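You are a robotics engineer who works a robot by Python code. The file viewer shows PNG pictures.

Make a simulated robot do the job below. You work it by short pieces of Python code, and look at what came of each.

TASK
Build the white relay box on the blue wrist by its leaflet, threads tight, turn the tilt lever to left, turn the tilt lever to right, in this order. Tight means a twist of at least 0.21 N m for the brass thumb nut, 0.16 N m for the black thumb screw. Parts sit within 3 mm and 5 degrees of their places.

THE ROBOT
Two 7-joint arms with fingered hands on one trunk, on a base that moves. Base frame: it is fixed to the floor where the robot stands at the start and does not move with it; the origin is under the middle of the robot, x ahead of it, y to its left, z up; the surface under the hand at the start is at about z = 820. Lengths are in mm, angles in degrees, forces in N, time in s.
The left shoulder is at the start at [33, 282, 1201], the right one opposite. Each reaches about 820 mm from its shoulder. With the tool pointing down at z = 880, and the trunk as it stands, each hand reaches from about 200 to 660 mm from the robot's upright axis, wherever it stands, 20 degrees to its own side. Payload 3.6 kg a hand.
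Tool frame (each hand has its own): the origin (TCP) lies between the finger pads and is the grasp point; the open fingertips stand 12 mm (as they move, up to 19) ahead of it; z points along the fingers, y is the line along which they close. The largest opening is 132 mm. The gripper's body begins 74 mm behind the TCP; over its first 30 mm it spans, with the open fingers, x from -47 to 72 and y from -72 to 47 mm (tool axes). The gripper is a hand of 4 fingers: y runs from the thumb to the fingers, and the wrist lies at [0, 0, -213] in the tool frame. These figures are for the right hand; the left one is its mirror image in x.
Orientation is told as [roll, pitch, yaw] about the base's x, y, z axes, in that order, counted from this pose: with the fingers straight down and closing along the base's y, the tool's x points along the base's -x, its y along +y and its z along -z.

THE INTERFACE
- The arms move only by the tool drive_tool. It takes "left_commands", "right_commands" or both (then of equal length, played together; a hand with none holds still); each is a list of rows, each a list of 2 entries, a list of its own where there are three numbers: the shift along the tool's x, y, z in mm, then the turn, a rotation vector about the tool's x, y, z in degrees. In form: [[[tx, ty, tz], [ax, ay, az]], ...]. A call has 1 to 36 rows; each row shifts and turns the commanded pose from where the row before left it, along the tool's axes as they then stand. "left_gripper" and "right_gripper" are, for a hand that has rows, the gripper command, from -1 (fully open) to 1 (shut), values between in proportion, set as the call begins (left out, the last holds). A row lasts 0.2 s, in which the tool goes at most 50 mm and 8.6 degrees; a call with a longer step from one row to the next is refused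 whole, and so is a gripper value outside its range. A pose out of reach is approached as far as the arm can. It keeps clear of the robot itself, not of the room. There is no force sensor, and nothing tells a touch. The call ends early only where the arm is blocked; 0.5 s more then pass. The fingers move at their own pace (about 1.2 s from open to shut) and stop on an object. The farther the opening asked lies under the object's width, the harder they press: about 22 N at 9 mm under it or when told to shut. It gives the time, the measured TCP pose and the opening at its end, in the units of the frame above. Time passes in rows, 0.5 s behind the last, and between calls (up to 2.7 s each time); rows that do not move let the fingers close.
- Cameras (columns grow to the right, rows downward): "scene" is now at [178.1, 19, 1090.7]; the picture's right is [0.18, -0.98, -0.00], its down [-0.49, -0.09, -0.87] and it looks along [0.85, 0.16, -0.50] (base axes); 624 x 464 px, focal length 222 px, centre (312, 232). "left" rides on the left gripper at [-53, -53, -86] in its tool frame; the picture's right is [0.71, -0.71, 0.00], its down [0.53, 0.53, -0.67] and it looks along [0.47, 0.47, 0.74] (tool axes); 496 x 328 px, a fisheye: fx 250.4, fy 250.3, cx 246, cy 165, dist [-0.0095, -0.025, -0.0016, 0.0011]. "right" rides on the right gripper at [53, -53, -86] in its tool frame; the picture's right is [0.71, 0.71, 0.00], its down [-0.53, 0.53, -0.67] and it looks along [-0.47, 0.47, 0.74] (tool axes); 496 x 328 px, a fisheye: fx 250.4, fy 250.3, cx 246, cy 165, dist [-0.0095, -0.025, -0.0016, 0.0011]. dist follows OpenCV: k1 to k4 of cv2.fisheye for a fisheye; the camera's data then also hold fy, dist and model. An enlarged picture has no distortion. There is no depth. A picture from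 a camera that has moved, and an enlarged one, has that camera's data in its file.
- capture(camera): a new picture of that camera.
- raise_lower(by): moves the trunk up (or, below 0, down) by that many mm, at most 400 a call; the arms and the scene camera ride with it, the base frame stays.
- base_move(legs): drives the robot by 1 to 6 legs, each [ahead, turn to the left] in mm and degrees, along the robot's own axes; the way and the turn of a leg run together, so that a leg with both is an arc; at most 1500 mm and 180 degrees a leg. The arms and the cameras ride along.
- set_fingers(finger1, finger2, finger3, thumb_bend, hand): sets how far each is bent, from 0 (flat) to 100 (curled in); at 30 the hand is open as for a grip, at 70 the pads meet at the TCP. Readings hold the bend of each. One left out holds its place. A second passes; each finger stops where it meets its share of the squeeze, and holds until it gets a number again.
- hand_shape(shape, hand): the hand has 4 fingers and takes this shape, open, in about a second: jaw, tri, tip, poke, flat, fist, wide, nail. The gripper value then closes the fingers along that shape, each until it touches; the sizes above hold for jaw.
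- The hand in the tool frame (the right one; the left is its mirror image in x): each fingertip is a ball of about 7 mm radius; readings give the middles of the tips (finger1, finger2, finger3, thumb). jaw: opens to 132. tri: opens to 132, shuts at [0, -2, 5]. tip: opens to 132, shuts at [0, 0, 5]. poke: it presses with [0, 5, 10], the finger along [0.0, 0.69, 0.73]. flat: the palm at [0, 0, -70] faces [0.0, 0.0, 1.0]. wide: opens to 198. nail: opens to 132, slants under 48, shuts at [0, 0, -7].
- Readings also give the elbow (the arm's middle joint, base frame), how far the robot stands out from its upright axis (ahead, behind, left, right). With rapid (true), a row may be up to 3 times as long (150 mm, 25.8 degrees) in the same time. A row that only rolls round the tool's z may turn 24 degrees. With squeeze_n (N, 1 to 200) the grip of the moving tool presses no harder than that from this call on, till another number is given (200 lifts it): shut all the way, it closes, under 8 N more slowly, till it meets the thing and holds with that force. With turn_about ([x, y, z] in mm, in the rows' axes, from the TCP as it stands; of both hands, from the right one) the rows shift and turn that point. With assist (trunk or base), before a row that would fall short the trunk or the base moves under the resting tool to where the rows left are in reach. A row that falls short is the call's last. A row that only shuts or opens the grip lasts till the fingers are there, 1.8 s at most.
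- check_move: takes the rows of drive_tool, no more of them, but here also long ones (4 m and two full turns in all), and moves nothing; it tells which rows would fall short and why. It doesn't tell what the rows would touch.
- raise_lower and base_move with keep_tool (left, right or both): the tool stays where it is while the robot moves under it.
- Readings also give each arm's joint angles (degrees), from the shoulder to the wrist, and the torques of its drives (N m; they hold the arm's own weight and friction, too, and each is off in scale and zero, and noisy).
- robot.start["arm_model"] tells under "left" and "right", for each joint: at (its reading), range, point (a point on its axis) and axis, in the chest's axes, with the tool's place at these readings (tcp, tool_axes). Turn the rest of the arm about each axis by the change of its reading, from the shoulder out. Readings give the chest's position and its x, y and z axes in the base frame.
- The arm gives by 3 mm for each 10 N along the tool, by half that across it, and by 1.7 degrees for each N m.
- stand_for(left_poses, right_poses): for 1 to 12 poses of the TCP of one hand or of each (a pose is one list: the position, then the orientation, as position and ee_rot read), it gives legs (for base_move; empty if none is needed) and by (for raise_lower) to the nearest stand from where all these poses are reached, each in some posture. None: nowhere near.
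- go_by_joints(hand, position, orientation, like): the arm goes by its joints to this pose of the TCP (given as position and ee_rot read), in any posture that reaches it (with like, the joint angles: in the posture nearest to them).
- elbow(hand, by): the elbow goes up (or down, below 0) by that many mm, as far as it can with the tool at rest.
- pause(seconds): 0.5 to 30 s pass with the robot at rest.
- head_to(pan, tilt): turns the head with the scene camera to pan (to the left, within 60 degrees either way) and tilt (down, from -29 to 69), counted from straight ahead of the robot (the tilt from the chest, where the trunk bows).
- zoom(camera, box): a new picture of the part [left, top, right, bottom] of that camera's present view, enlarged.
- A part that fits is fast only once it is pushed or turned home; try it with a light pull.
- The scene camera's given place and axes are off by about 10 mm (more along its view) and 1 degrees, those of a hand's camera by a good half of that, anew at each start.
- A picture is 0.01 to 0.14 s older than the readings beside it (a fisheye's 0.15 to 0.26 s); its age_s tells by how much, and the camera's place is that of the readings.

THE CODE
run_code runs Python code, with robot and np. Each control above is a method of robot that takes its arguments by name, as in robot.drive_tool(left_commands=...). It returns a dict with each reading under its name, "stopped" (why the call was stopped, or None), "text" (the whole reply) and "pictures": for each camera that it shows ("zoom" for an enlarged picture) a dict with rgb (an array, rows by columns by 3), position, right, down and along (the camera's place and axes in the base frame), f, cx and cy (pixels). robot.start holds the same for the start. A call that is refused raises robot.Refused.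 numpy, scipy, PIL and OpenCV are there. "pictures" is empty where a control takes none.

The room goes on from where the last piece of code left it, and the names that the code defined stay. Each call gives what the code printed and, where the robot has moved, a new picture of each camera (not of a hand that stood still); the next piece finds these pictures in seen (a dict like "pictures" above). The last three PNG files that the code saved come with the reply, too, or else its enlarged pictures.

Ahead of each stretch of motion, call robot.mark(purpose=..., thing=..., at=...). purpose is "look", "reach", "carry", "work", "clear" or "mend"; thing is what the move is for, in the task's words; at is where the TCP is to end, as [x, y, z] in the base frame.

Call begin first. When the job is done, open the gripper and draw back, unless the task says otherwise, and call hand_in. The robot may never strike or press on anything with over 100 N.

Request:
begin()

```text
The code runs in /workdir/runs/start0.
time_s: 0.0
left_position: [276.5, 396.7, 1161.4]
left_ee_rot: [0.0, 0.1, 0.1]
left_finger_gap: 131.7
left_shape: jaw
left_bend: [30.0, 30.0, 30.0, 30.0]
left_fingertips: [[-72.4, 0.4, 4.2], [-0.2, 72.9, 5.3], [73.2, 0.0, 5.2], [0.2, -73.5, 5.9]]
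left_joint angles: [29.6, 102.7, 2.8, 127.1, -59.9, 105.1, -42.6]
left_joint torques: [4.52, 10.85, 3.73, -2.58, -0.14, -0.07, 0.13]
left_elbow: [71.1, 582.7, 1285.9]
right_position: [352.9, 35.7, 1238.6]
right_ee_rot: [-0.1, 0.0, 0.2]
right_finger_gap: 131.9
right_shape: jaw
right_bend: [30.0, 30.0, 30.0, 30.0]
right_fingertips: [[72.1, 0.8, 5.7], [-0.1, 71.7, 4.7], [-72.3, 0.0, 4.5], [0.0, -72.9, 4.5]]
right_joint angles: [108.0, 17.7, -48.5, 81.0, 104.0, -115.2, 2.5]
right_joint torques: [12.88, 4.25, 4.25, -1.54, 0.0, -0.1, -0.1]
right_elbow: [333.5, -219.9, 1324.3]
trunk travel left (down, up): [-475.0, 201.0]
robot x, y, heading: [-3.1, -0.8, 0.3]
stands out: [433.0, 250.0, 653.0, 345.0]
chest position: [2.4, -0.9, 1197.4]
chest axes: [[0.9999, 0.0, -0.0155], [0.0, 1.0, -0.0001], [0.0155, 0.0001, 0.9999]]
head pan, tilt: [10.5, 30.1]
at 0 s; pictures: scene, right, left
```

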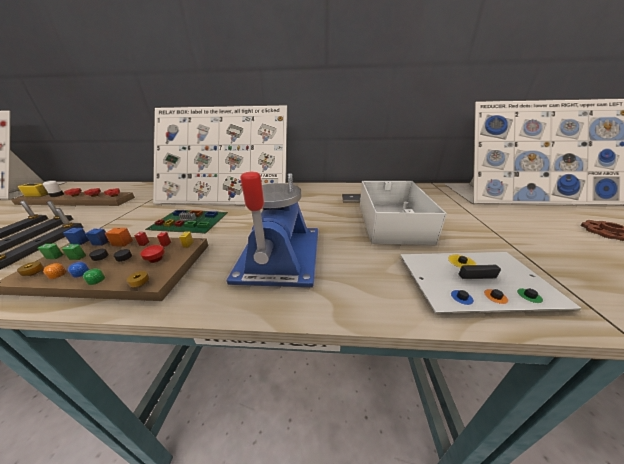

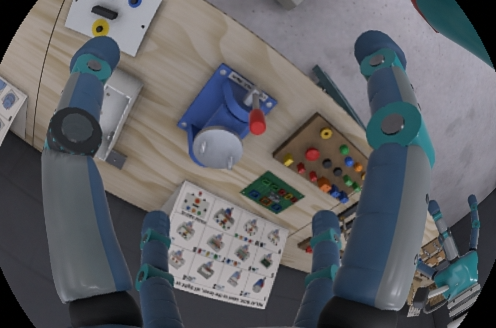

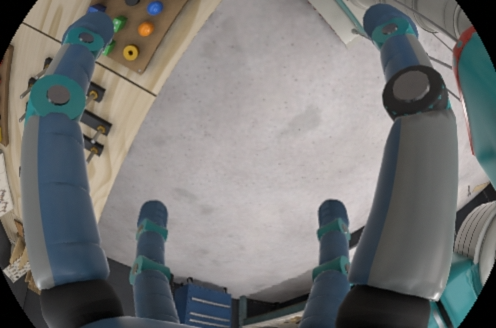

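```python
from PIL import Image
import json
def save(p,name):
    Image.fromarray(np.asarray(p['rgb']).astype(np.uint8)).save(name)
r=robot.zoom(camera='scene',box=[148,100,293,208])
print({k:v for k,v in r['pictures']['zoom'].items() if k!='rgb'}, r['pictures']['zoom']['rgb'].shape)
save(r['pictures']['zoom'],'a.png')
print(robot.start.keys())
print(robot.start['arm_model'])
for k,v in robot.start['pictures'].items():
    print(k,{a:b for a,b in v.items() if a!='rgb'})
```

```text
{'position': array([ 178.1,   19. , 1090.7]), 'right': array([ 1.821e-01, -9.833e-01, -1.000e-04]), 'down': array([-0.493 , -0.0913, -0.8652]), 'along': array([ 0.8508,  0.1576, -0.5014]), 'f': 955.3, 'cx': 705.1, 'cy': 567.1, 'age_s': 0.036} (464, 624, 3)
dict_keys(['stopped', 'text', 'time_s', 'left_position', 'left_ee_rot', 'left_finger_gap', 'left_shape', 'left_bend', 'left_fingertips', 'left_joint angles', 'left_joint torques', 'left_elbow', 'right_position', 'right_ee_rot', 'right_finger_gap', 'right_shape', 'right_bend', 'right_fingertips', 'right_joint angles', 'right_joint torques', 'right_elbow', 'trunk travel left (down, up)', 'robot x, y, heading', 'stands out', 'chest position', 'chest axes', 'head pan, tilt', 'pictures', 'arm_model'])
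{'left': {'at': [29.6, 102.68, 2.78, 127.14, -59.9, 105.11, -42.62], 'range': [[-66.0, 170.0], [-23.0, 147.0], [-147.0, 147.0], [2.0, 144.0], [-164.0, 164.0], [-115.0, 115.0], [-172.0, 172.0]], 'point': [[19.1, 214.5, 1.5], [29.1, 281.8, 4.0], [32.7, 372.8, 25.5], [65.8, 580.7, 90.5], [141.4, 535.1, 129.8], [268.6, 396.0, 182.8], [269.5, 396.0, 127.8]], 'axis': [[0.0002, -0.9553, -0.2956], [0.8692, -0.146, 0.4724], [-0.0387, -0.9726, -0.2293], [0.5345, 0.1738, -0.8271], [-0.6497, 0.7104, -0.2706], [0.7358, 0.6772, 0.0114], [-0.0154, -0.0002, 0.9999]], 'slides': [False, False, False, False, False, False, False], 'tcp': [271.9, 396.0, -30.0], 'tool_axes': [[-0.9999, 0.0, -0.0154], [0.0, 1.0, 0.0002], [0.0154, 0.0002, -0.9999]]}, 'right': {'at': [108.01, 17.75, -48.48, 80.96, 104.05, -115.2, 2.53], 'range': [[-66.0, 170.0], [-23.0, 147.0], [-147.0, 147.0], [2.0, 144.0], [-164.0, 164.0], [-115.0, 115.0], [-172.0, 172.0]], 'point': [[19.1, -214.7, 1.5], [38.2, -274.9, 26.6], [127.2, -267.2, 54.6], [329.1, -223.0, 131.1], [353.1, -141.5, 177.1], [344.0, 35.5, 260.4], [344.9, 35.5, 205.4]], 'axis': [[-0.0002, -0.9554, 0.2955], [0.3098, -0.281, -0.9083], [0.9508, 0.0821, 0.2989], [-0.2382, -0.4235, 0.874], [-0.0464, 0.9038, 0.4254], [0.9989, 0.0439, 0.0157], [0.0157, 0.0002, -0.9999]], 'slides': [False, False, False, False, False, False, False], 'tcp': [347.4, 35.6, 47.5], 'tool_axes': [[-0.9999, 0.0003, -0.0157], [0.0003, 1.0, 0.0002], [0.0157, 0.0002, -0.9999]]}}
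scene {'position': array([ 178.1,   19. , 1090.7]), 'right': array([ 1.821e-01, -9.833e-01, -1.000e-04]), 'down': array([-0.493 , -0.0913, -0.8652]), 'along': array([ 0.8508,  0.1576, -0.5014]), 'f': 222.4, 'cx': 312.0, 'cy': 232.0, 'age_s': 0.036}
right {'position': array([ 299.6,  -17. , 1323.9]), 'right': array([-0.7076,  0.7067, -0.0011]), 'down': array([0.5255, 0.5272, 0.6678]), 'along': array([ 0.4725,  0.4719, -0.7444]), 'f': 250.4, 'cx': 246.0, 'cy': 165.0, 'fy': 250.3, 'dist': array([-0.0095, -0.025 , -0.0016,  0.0011]), 'model': 'fisheye', 'age_s': 0.227}
left {'position': array([ 329.8,  343.3, 1246.9]), 'right': array([-7.090e-01, -7.053e-01,  7.000e-04]), 'down': array([-0.5235,  0.5269,  0.6695]), 'along': array([-0.4726,  0.4743, -0.7427]), 'f': 250.4, 'cx': 246.0, 'cy': 165.0, 'fy': 250.3, 'dist': array([-0.0095, -0.025 , -0.0016,  0.0011]), 'model': 'fisheye', 'age_s': 0.179}
at 0 s; pictures: a.png
```

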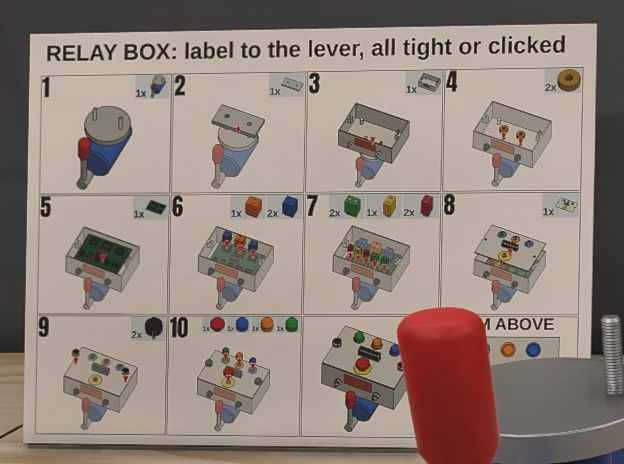

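```python
def zoom(cam,box,name=None,scale=1):
    r=robot.zoom(camera=cam,box=box)
    p=r['pictures']['zoom']
    if name:
        im=Image.fromarray(np.asarray(p['rgb']).astype(np.uint8))
        if scale!=1: im=im.resize((int(im.width*scale),int(im.height*scale)),Image.LANCZOS)
        im.save(name)
    return p
z1=zoom('scene',[154,112,224,164],'a.png',2)
z2=zoom('scene',[218,112,288,164],'b.png',2)
z3=zoom('scene',[154,152,224,204],'c.png',2)
```

```text
at 0 s; pictures: a.png, b.png, c.png
```

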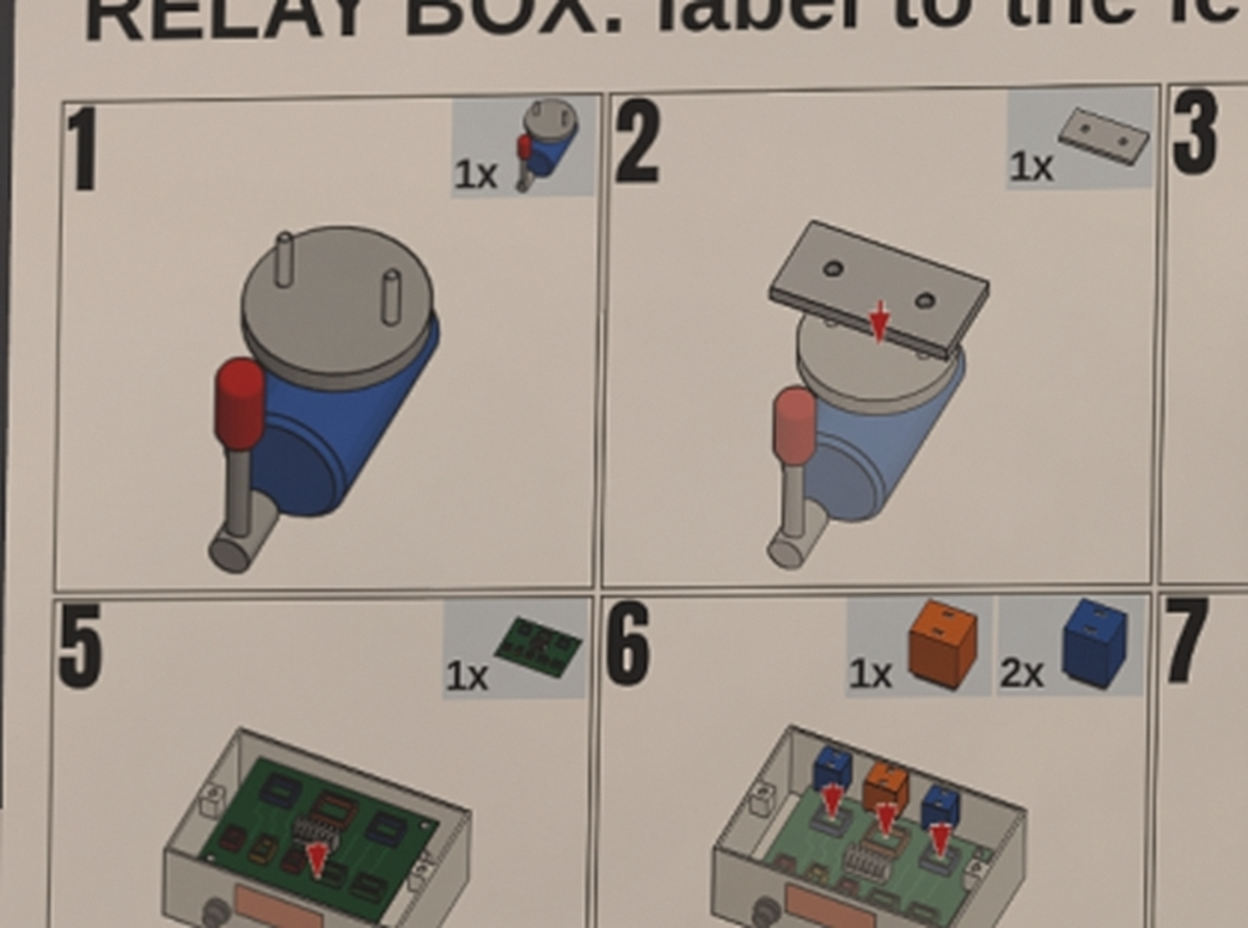

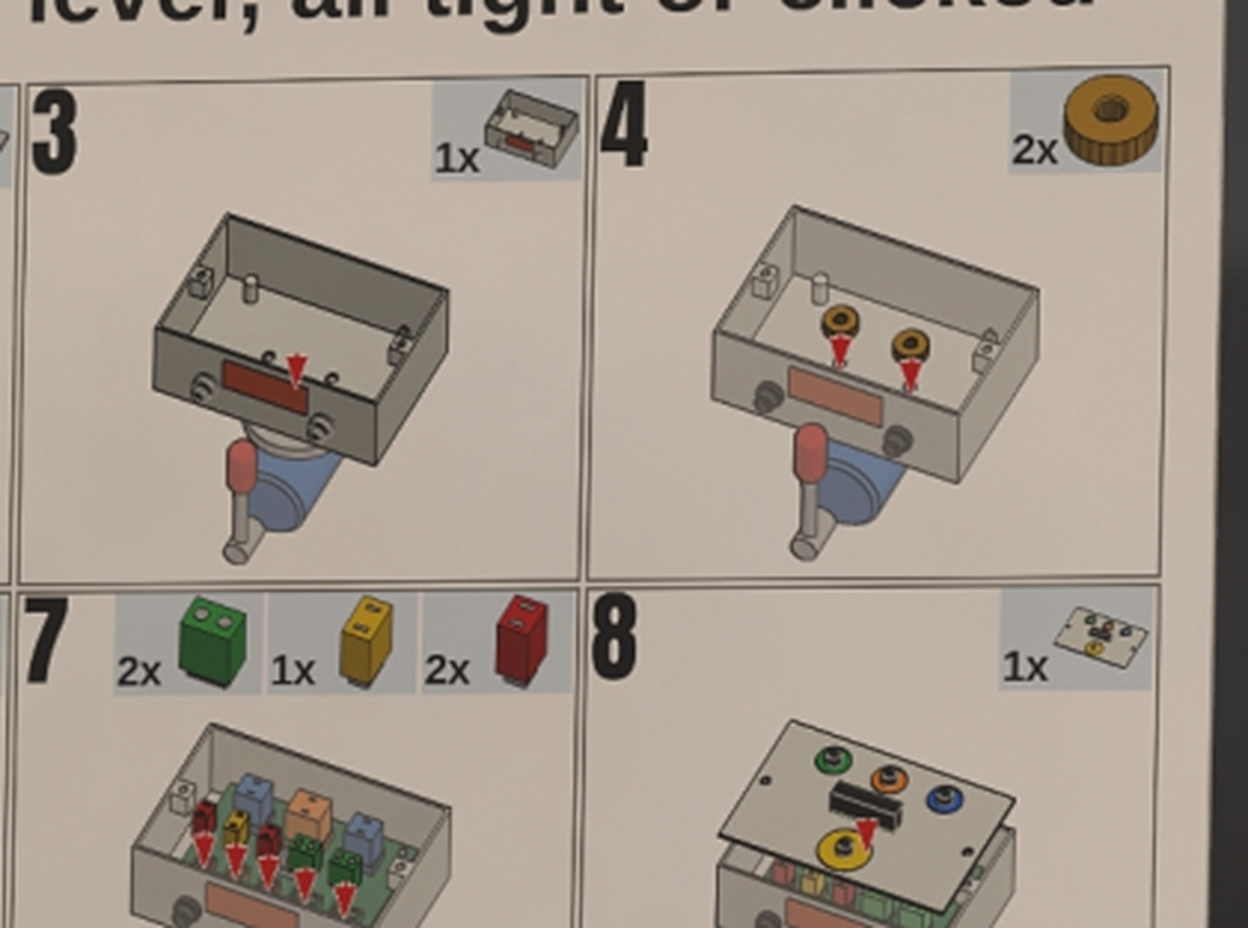

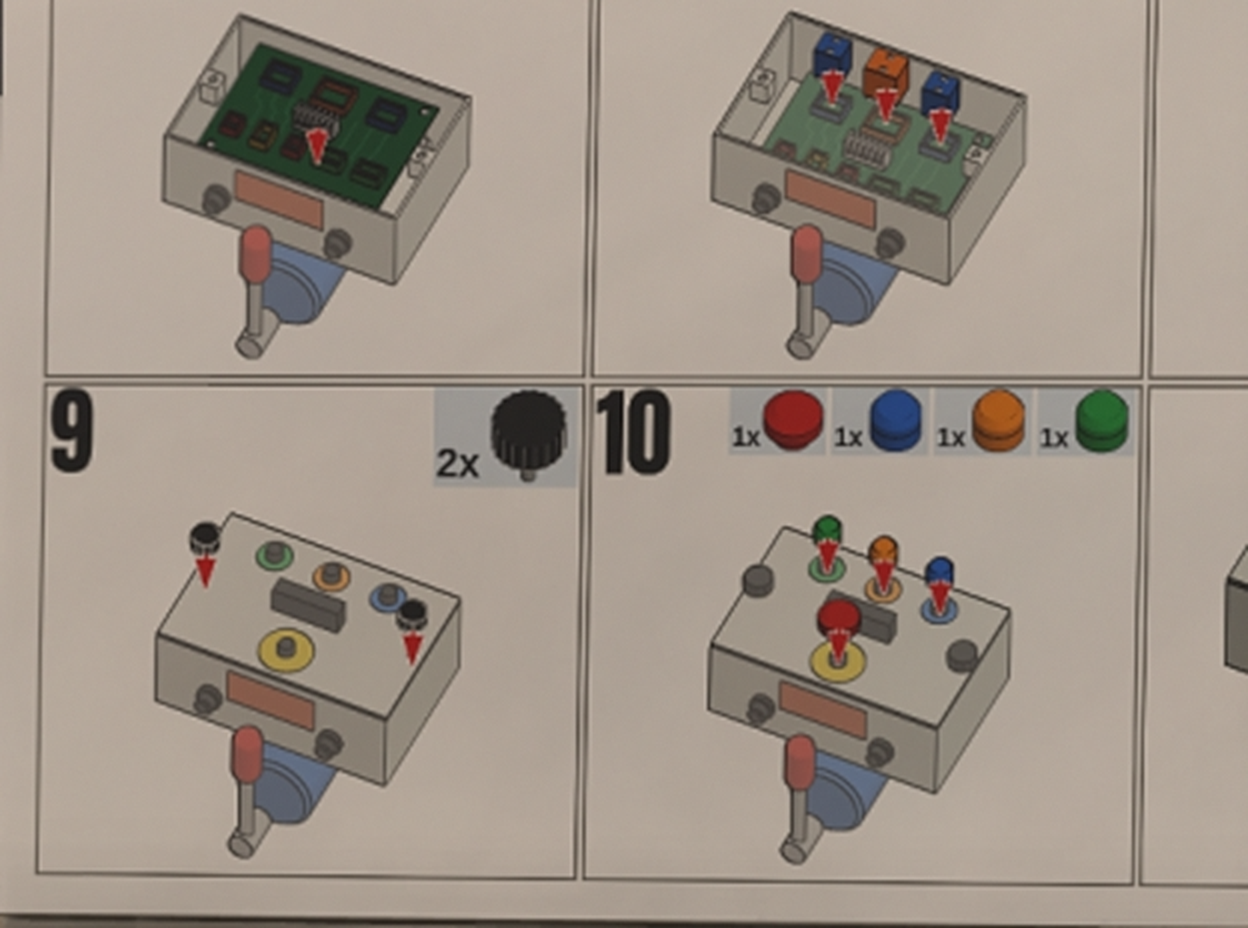

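```python
z4=zoom('scene',[218,152,288,204],'a.png',2)
z5=zoom('right',[160,175,300,315],'b.png',2)
z6=zoom('right',[160,50,300,180],'c.png',2)
print(z5['rgb'].shape,{k:v for k,v in z5.items() if k!='rgb'})
```

```text
(496, 496, 3) {'position': array([ 299.6,  -17. , 1323.9]), 'right': array([-0.7076,  0.7067, -0.0011]), 'down': array([0.5255, 0.5272, 0.6678]), 'along': array([ 0.4725,  0.4719, -0.7444]), 'f': 720.6, 'cx': 306.9, 'cy': -29.1, 'age_s': 0.227}
at 0 s; pictures: a.png, b.png, c.png
```

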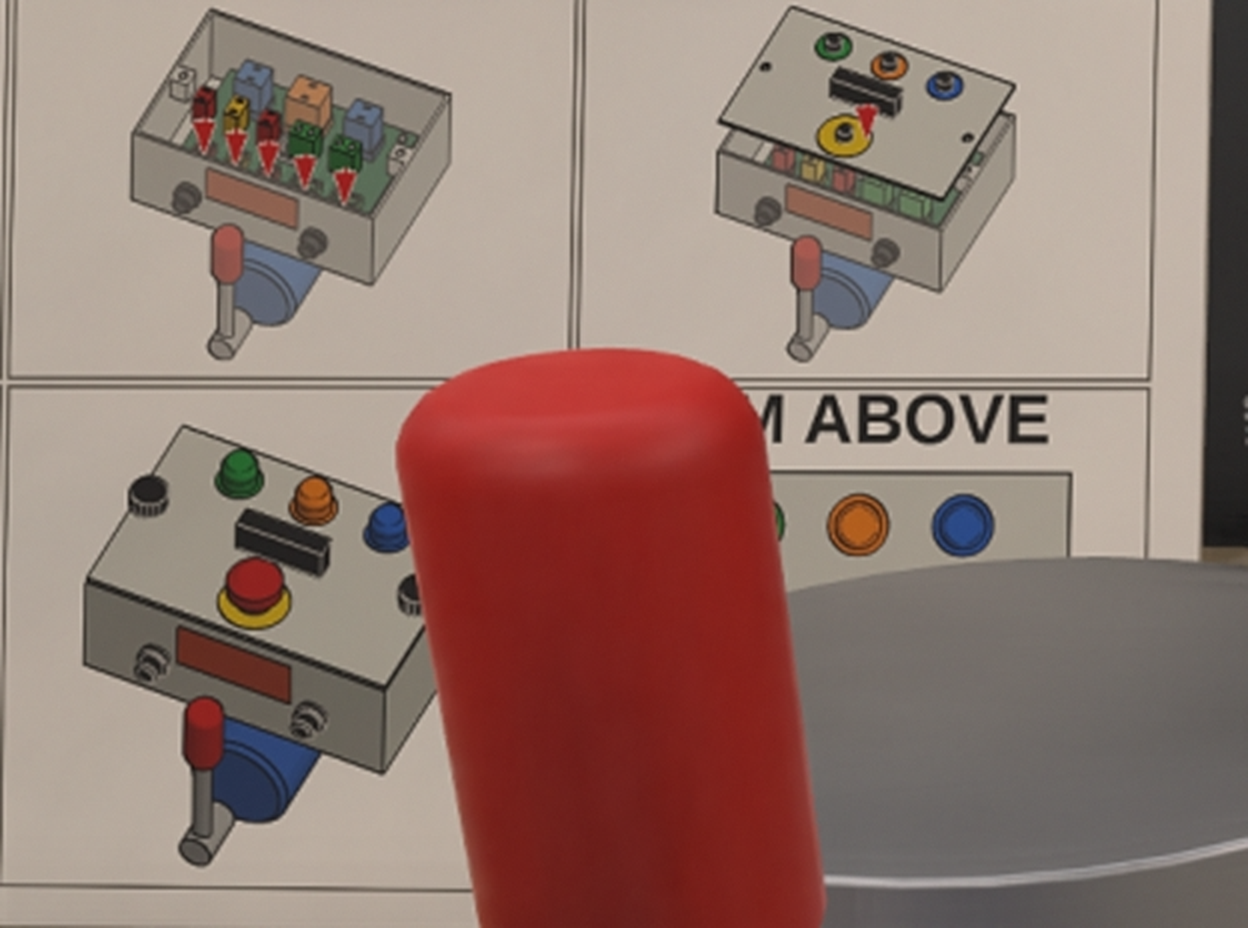

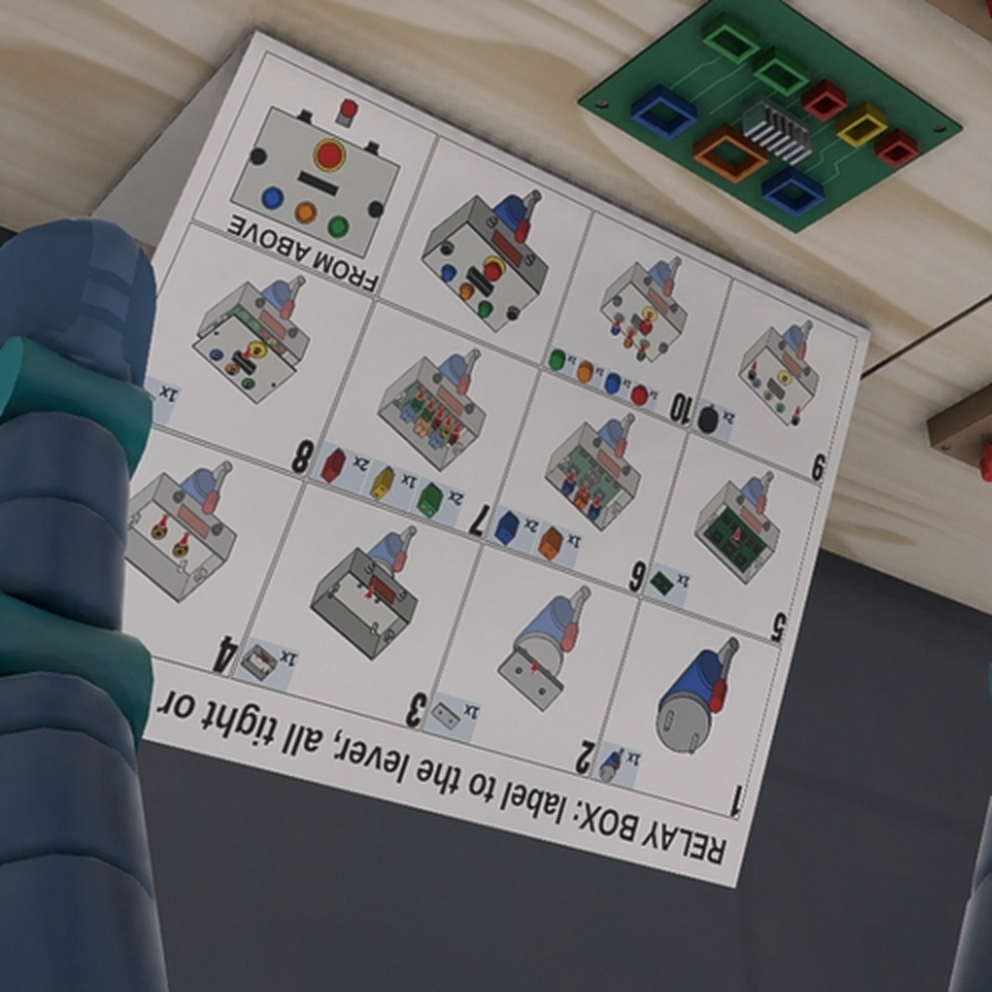

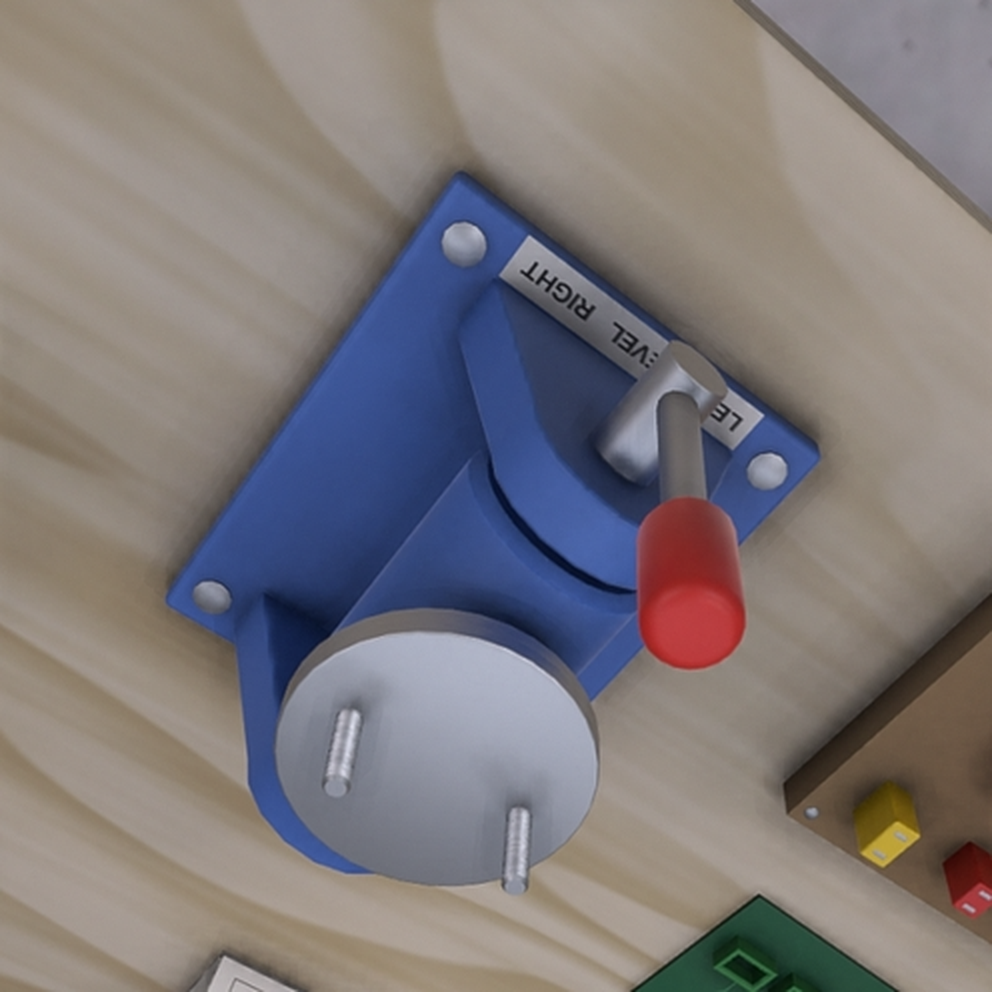

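```python
z7=zoom('scene',[0,200,230,310],'a.png',2)
z8=zoom('scene',[330,165,460,260],'b.png',2)
z9=zoom('scene',[390,230,590,330],'c.png',2)
```

```text
at 0 s; pictures: a.png, b.png, c.png
```

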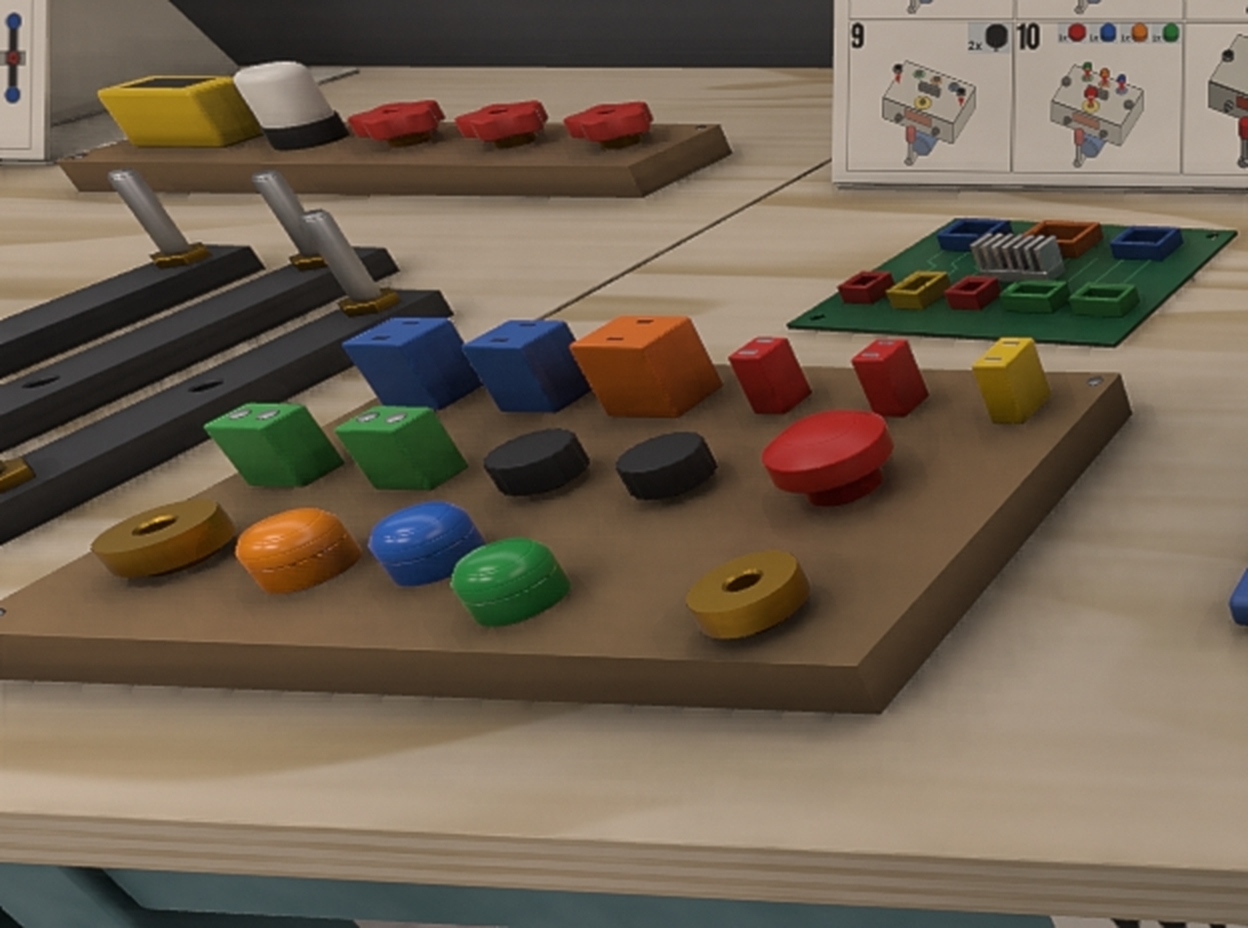

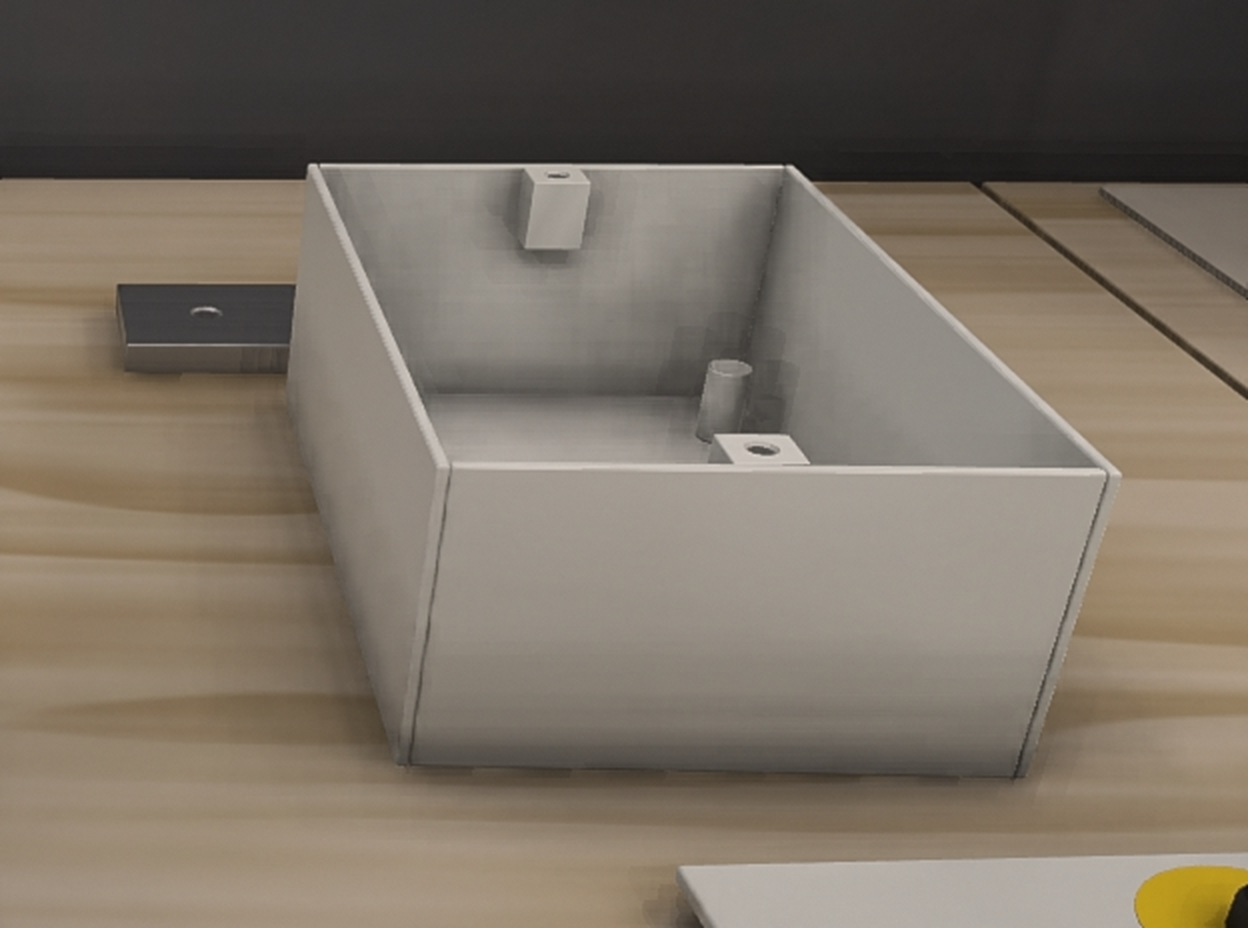

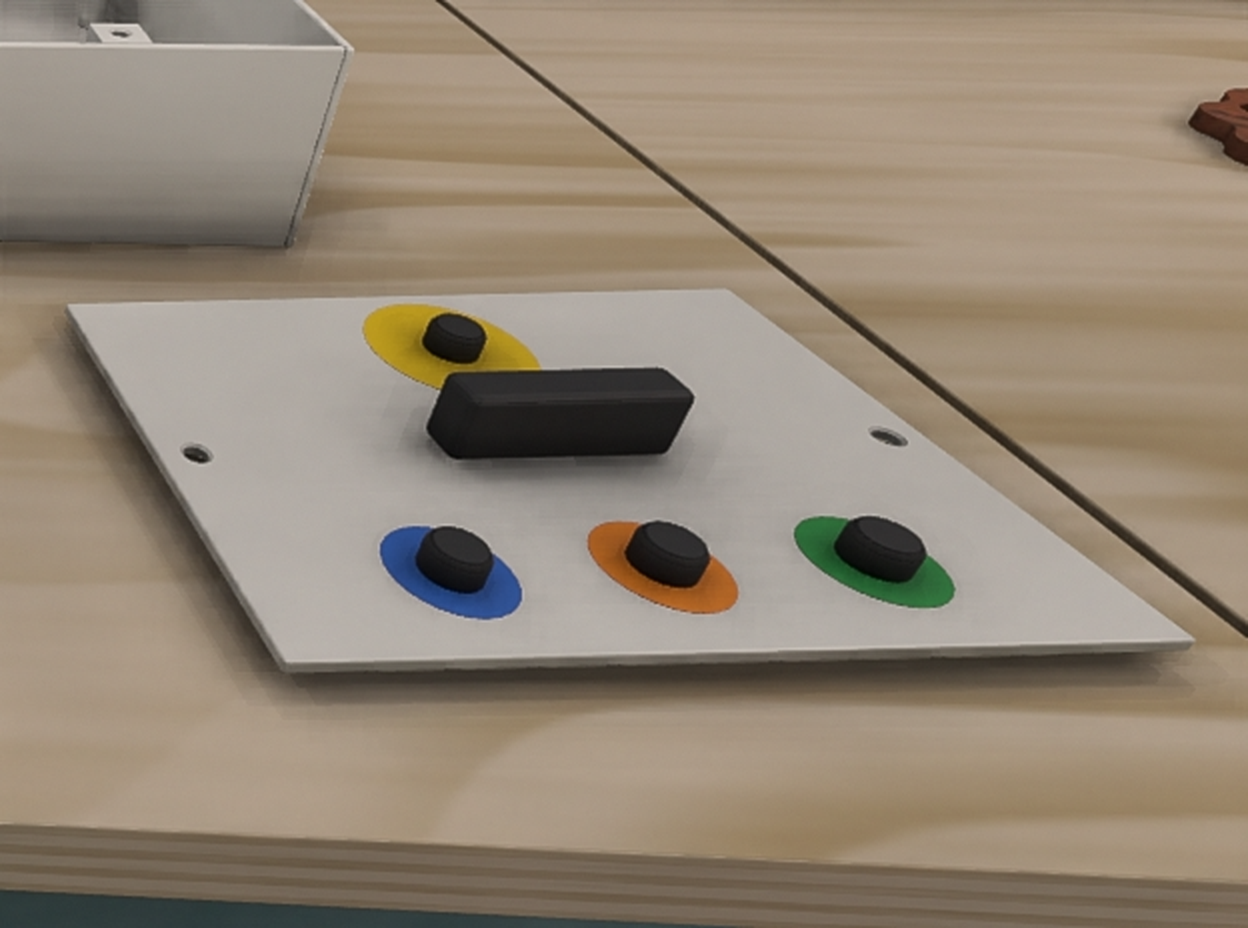

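```python
z10=zoom('right',[265,105,375,215],'a.png',2)
z11=zoom('right',[60,60,160,180],'b.png',2)
z12=zoom('right',[60,0,170,70],'c.png',2)
```

```text
at 0 s; pictures: a.png, b.png, c.png
```

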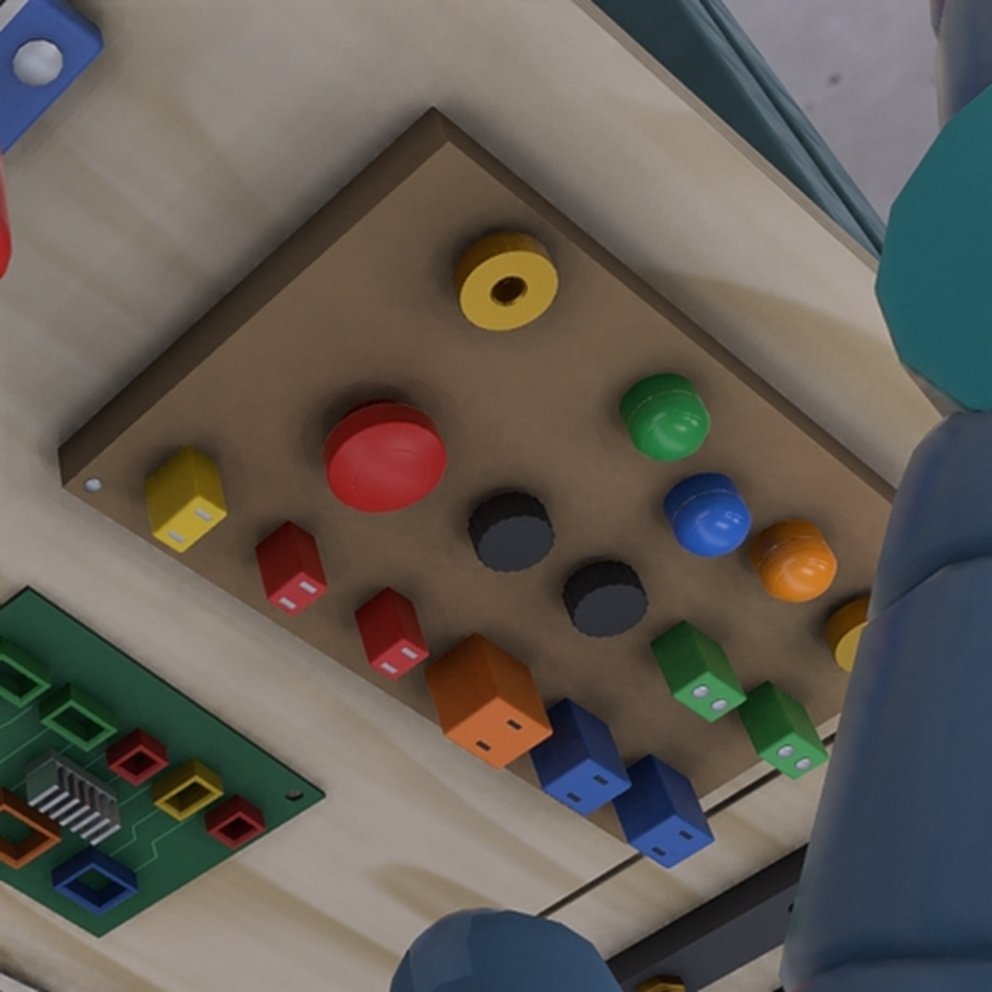

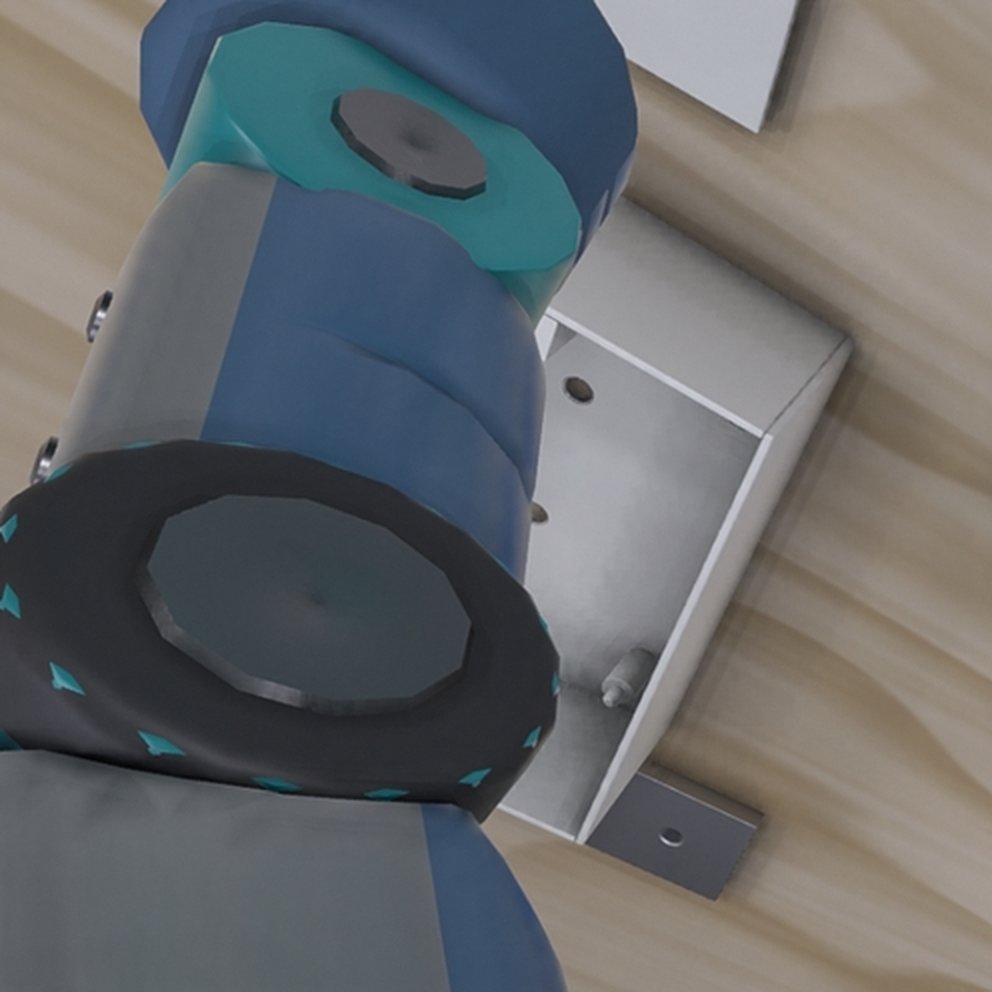

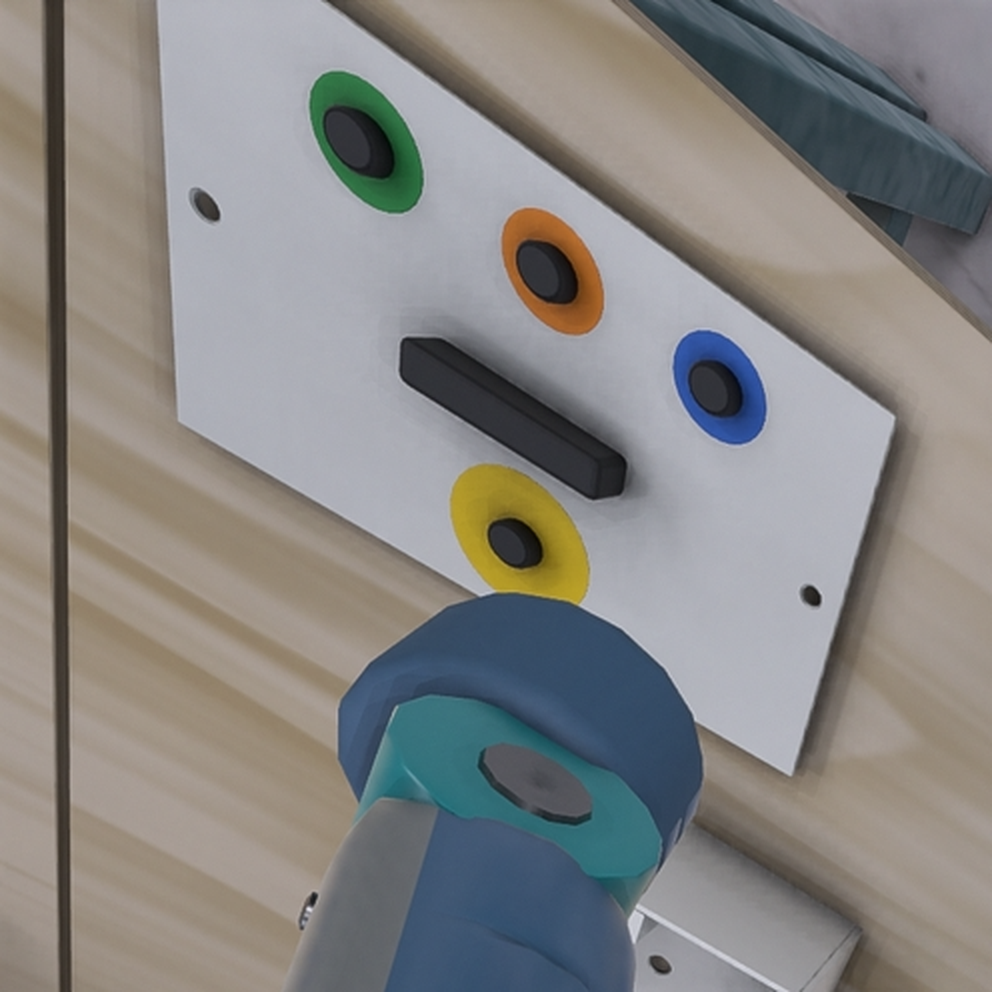

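```python
import cv2
from scipy.spatial.transform import Rotation as Rot
from scipy.optimize import least_squares
np.set_printoptions(precision=2,suppress=True,linewidth=160)
def camR(p):
    R=np.array([p['right'],p['down'],p['along']],float).T
    U,_,Vt=np.linalg.svd(R); return U@Vt
def ray(p,u,v):
    if p.get('model')=='fisheye':
        K=np.array([[p['f'],0,p['cx']],[0,p['fy'],p['cy']],[0,0,1.]])
        x=cv2.fisheye.undistortPoints(np.array([[[u,v]]],float),K,np.array(p['dist'],float))[0,0]
        d=np.array([x[0],x[1],1.])
    else:
        d=np.array([(u-p['cx'])/p['f'],(v-p['cy'])/p['f'],1.])
    d=camR(p)@d
    return np.array(p['position'],float),d/np.linalg.norm(d)
def onz(p,u,v,z):
    o,d=ray(p,u,v); return o+d*(z-o[2])/d[2]
def tri(*obs):
    A=np.zeros((3,3));b=np.zeros(3);rs=[]
    for p,u,v in obs:
        o,d=ray(p,u,v);M=np.eye(3)-np.outer(d,d);A+=M;b+=M@o;rs.append((o,M))
    X=np.linalg.solve(A,b)
    return X,[round(float(np.linalg.norm(M@(X-o))),1) for o,M in rs]
def proj(p,X):
    x=camR(p).T@(np.array(X,float)-p['position'])
    if p.get('model')=='fisheye':
        r=np.hypot(x[0],x[1]);th=np.arctan2(r,x[2]);k=p['dist']
        td=th*(1+k[0]*th**2+k[1]*th**4+k[2]*th**6+k[3]*th**8)
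        return np.array([p['cx']+p['f']*td*x[0]/r,p['cy']+p['fy']*td*x[1]/r])
    return np.array([p['cx']+p['f']*x[0]/x[2],p['cy']+p['f']*x[1]/x[2]])
h=lambda p,u,v:(p,u/2,v/2)
print('nut1',tri(h(z7,742,580),h(z10,508,290)))
print('tray corner',tri(h(z7,858,665),h(z10,447,140)))
print('tray screw',tri(h(z7,1094,381),h(z10,93,485)))
print('pcb hole',tri(h(z7,817,317),h(z10,294,795)))
print('pcb corner',tri(h(z7,1116,344),h(z10,27,587)))
print('lid hole L',tri(h(z9,196,452),h(z12,811,595)))
print('lid hole R',tri(h(z9,888,436),h(z12,205,204)))
print('lid c',tri(h(z9,68,305),h(z12,792,775)),tri(h(z9,286,663),h(z12,896,416)),tri(h(z9,728,290),h(z12,178,420)))
print('plate hole',tri(h(z8,206,311),h(z11,671,837)))
print('plate c',tri(h(z8,118,285),h(z11,716,899)),tri(h(z8,126,345),h(z11,759,825)))
print('box c',tri(h(z8,441,465),h(z11,768,436)),tri(h(z8,310,165),h(z11,582,843)),tri(h(z8,398,765),h(z11,853,342)))
zs=zoom('scene',[215,165,335,295],'a.png',2)
zl=zoom('left',[0,0,200,170],'b.png',2)
```

```text
nut1 (array([395.71, 347.89, 849.5 ]), [1.3, 1.3])
tray corner (array([382.43, 301.67, 836.55]), [1.2, 1.2])
tray screw (array([536.9 , 330.48, 834.26]), [1.1, 1.1])
pcb hole (array([596.46, 524.76, 811.73]), [2.7, 2.7])
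pcb corner (array([593.63, 363.16, 815.44]), [1.6, 1.6])
lid hole L (array([ 494.59, -112.67,  833.36]), [1.2, 1.2])
lid hole R (array([ 530.8 , -296.7 ,  837.44]), [0.6, 0.6])
lid c (array([560.69, -88.89, 832.6 ]), [0.7, 0.7]) (array([ 424.2 , -116.66,  832.33]), [1.2, 1.2]) (array([ 601.35, -293.36,  836.5 ]), [0.4, 0.4])
plate hole (array([865.23,  17.15, 830.94]), [0.2, 0.2])
plate c (array([889.54,  48.22, 829.18]), [0.1, 0.1]) (array([831.46,  41.64, 830.37]), [0.2, 0.2])
box c (array([607.68, -35.92, 897.09]), [1.7, 1.7]) (array([816.95,  -9.78, 897.  ]), [0.8, 0.8]) (array([608.35, -35.94, 820.8 ]), [0.6, 0.6])
at 0 s; pictures: a.png, b.png
```

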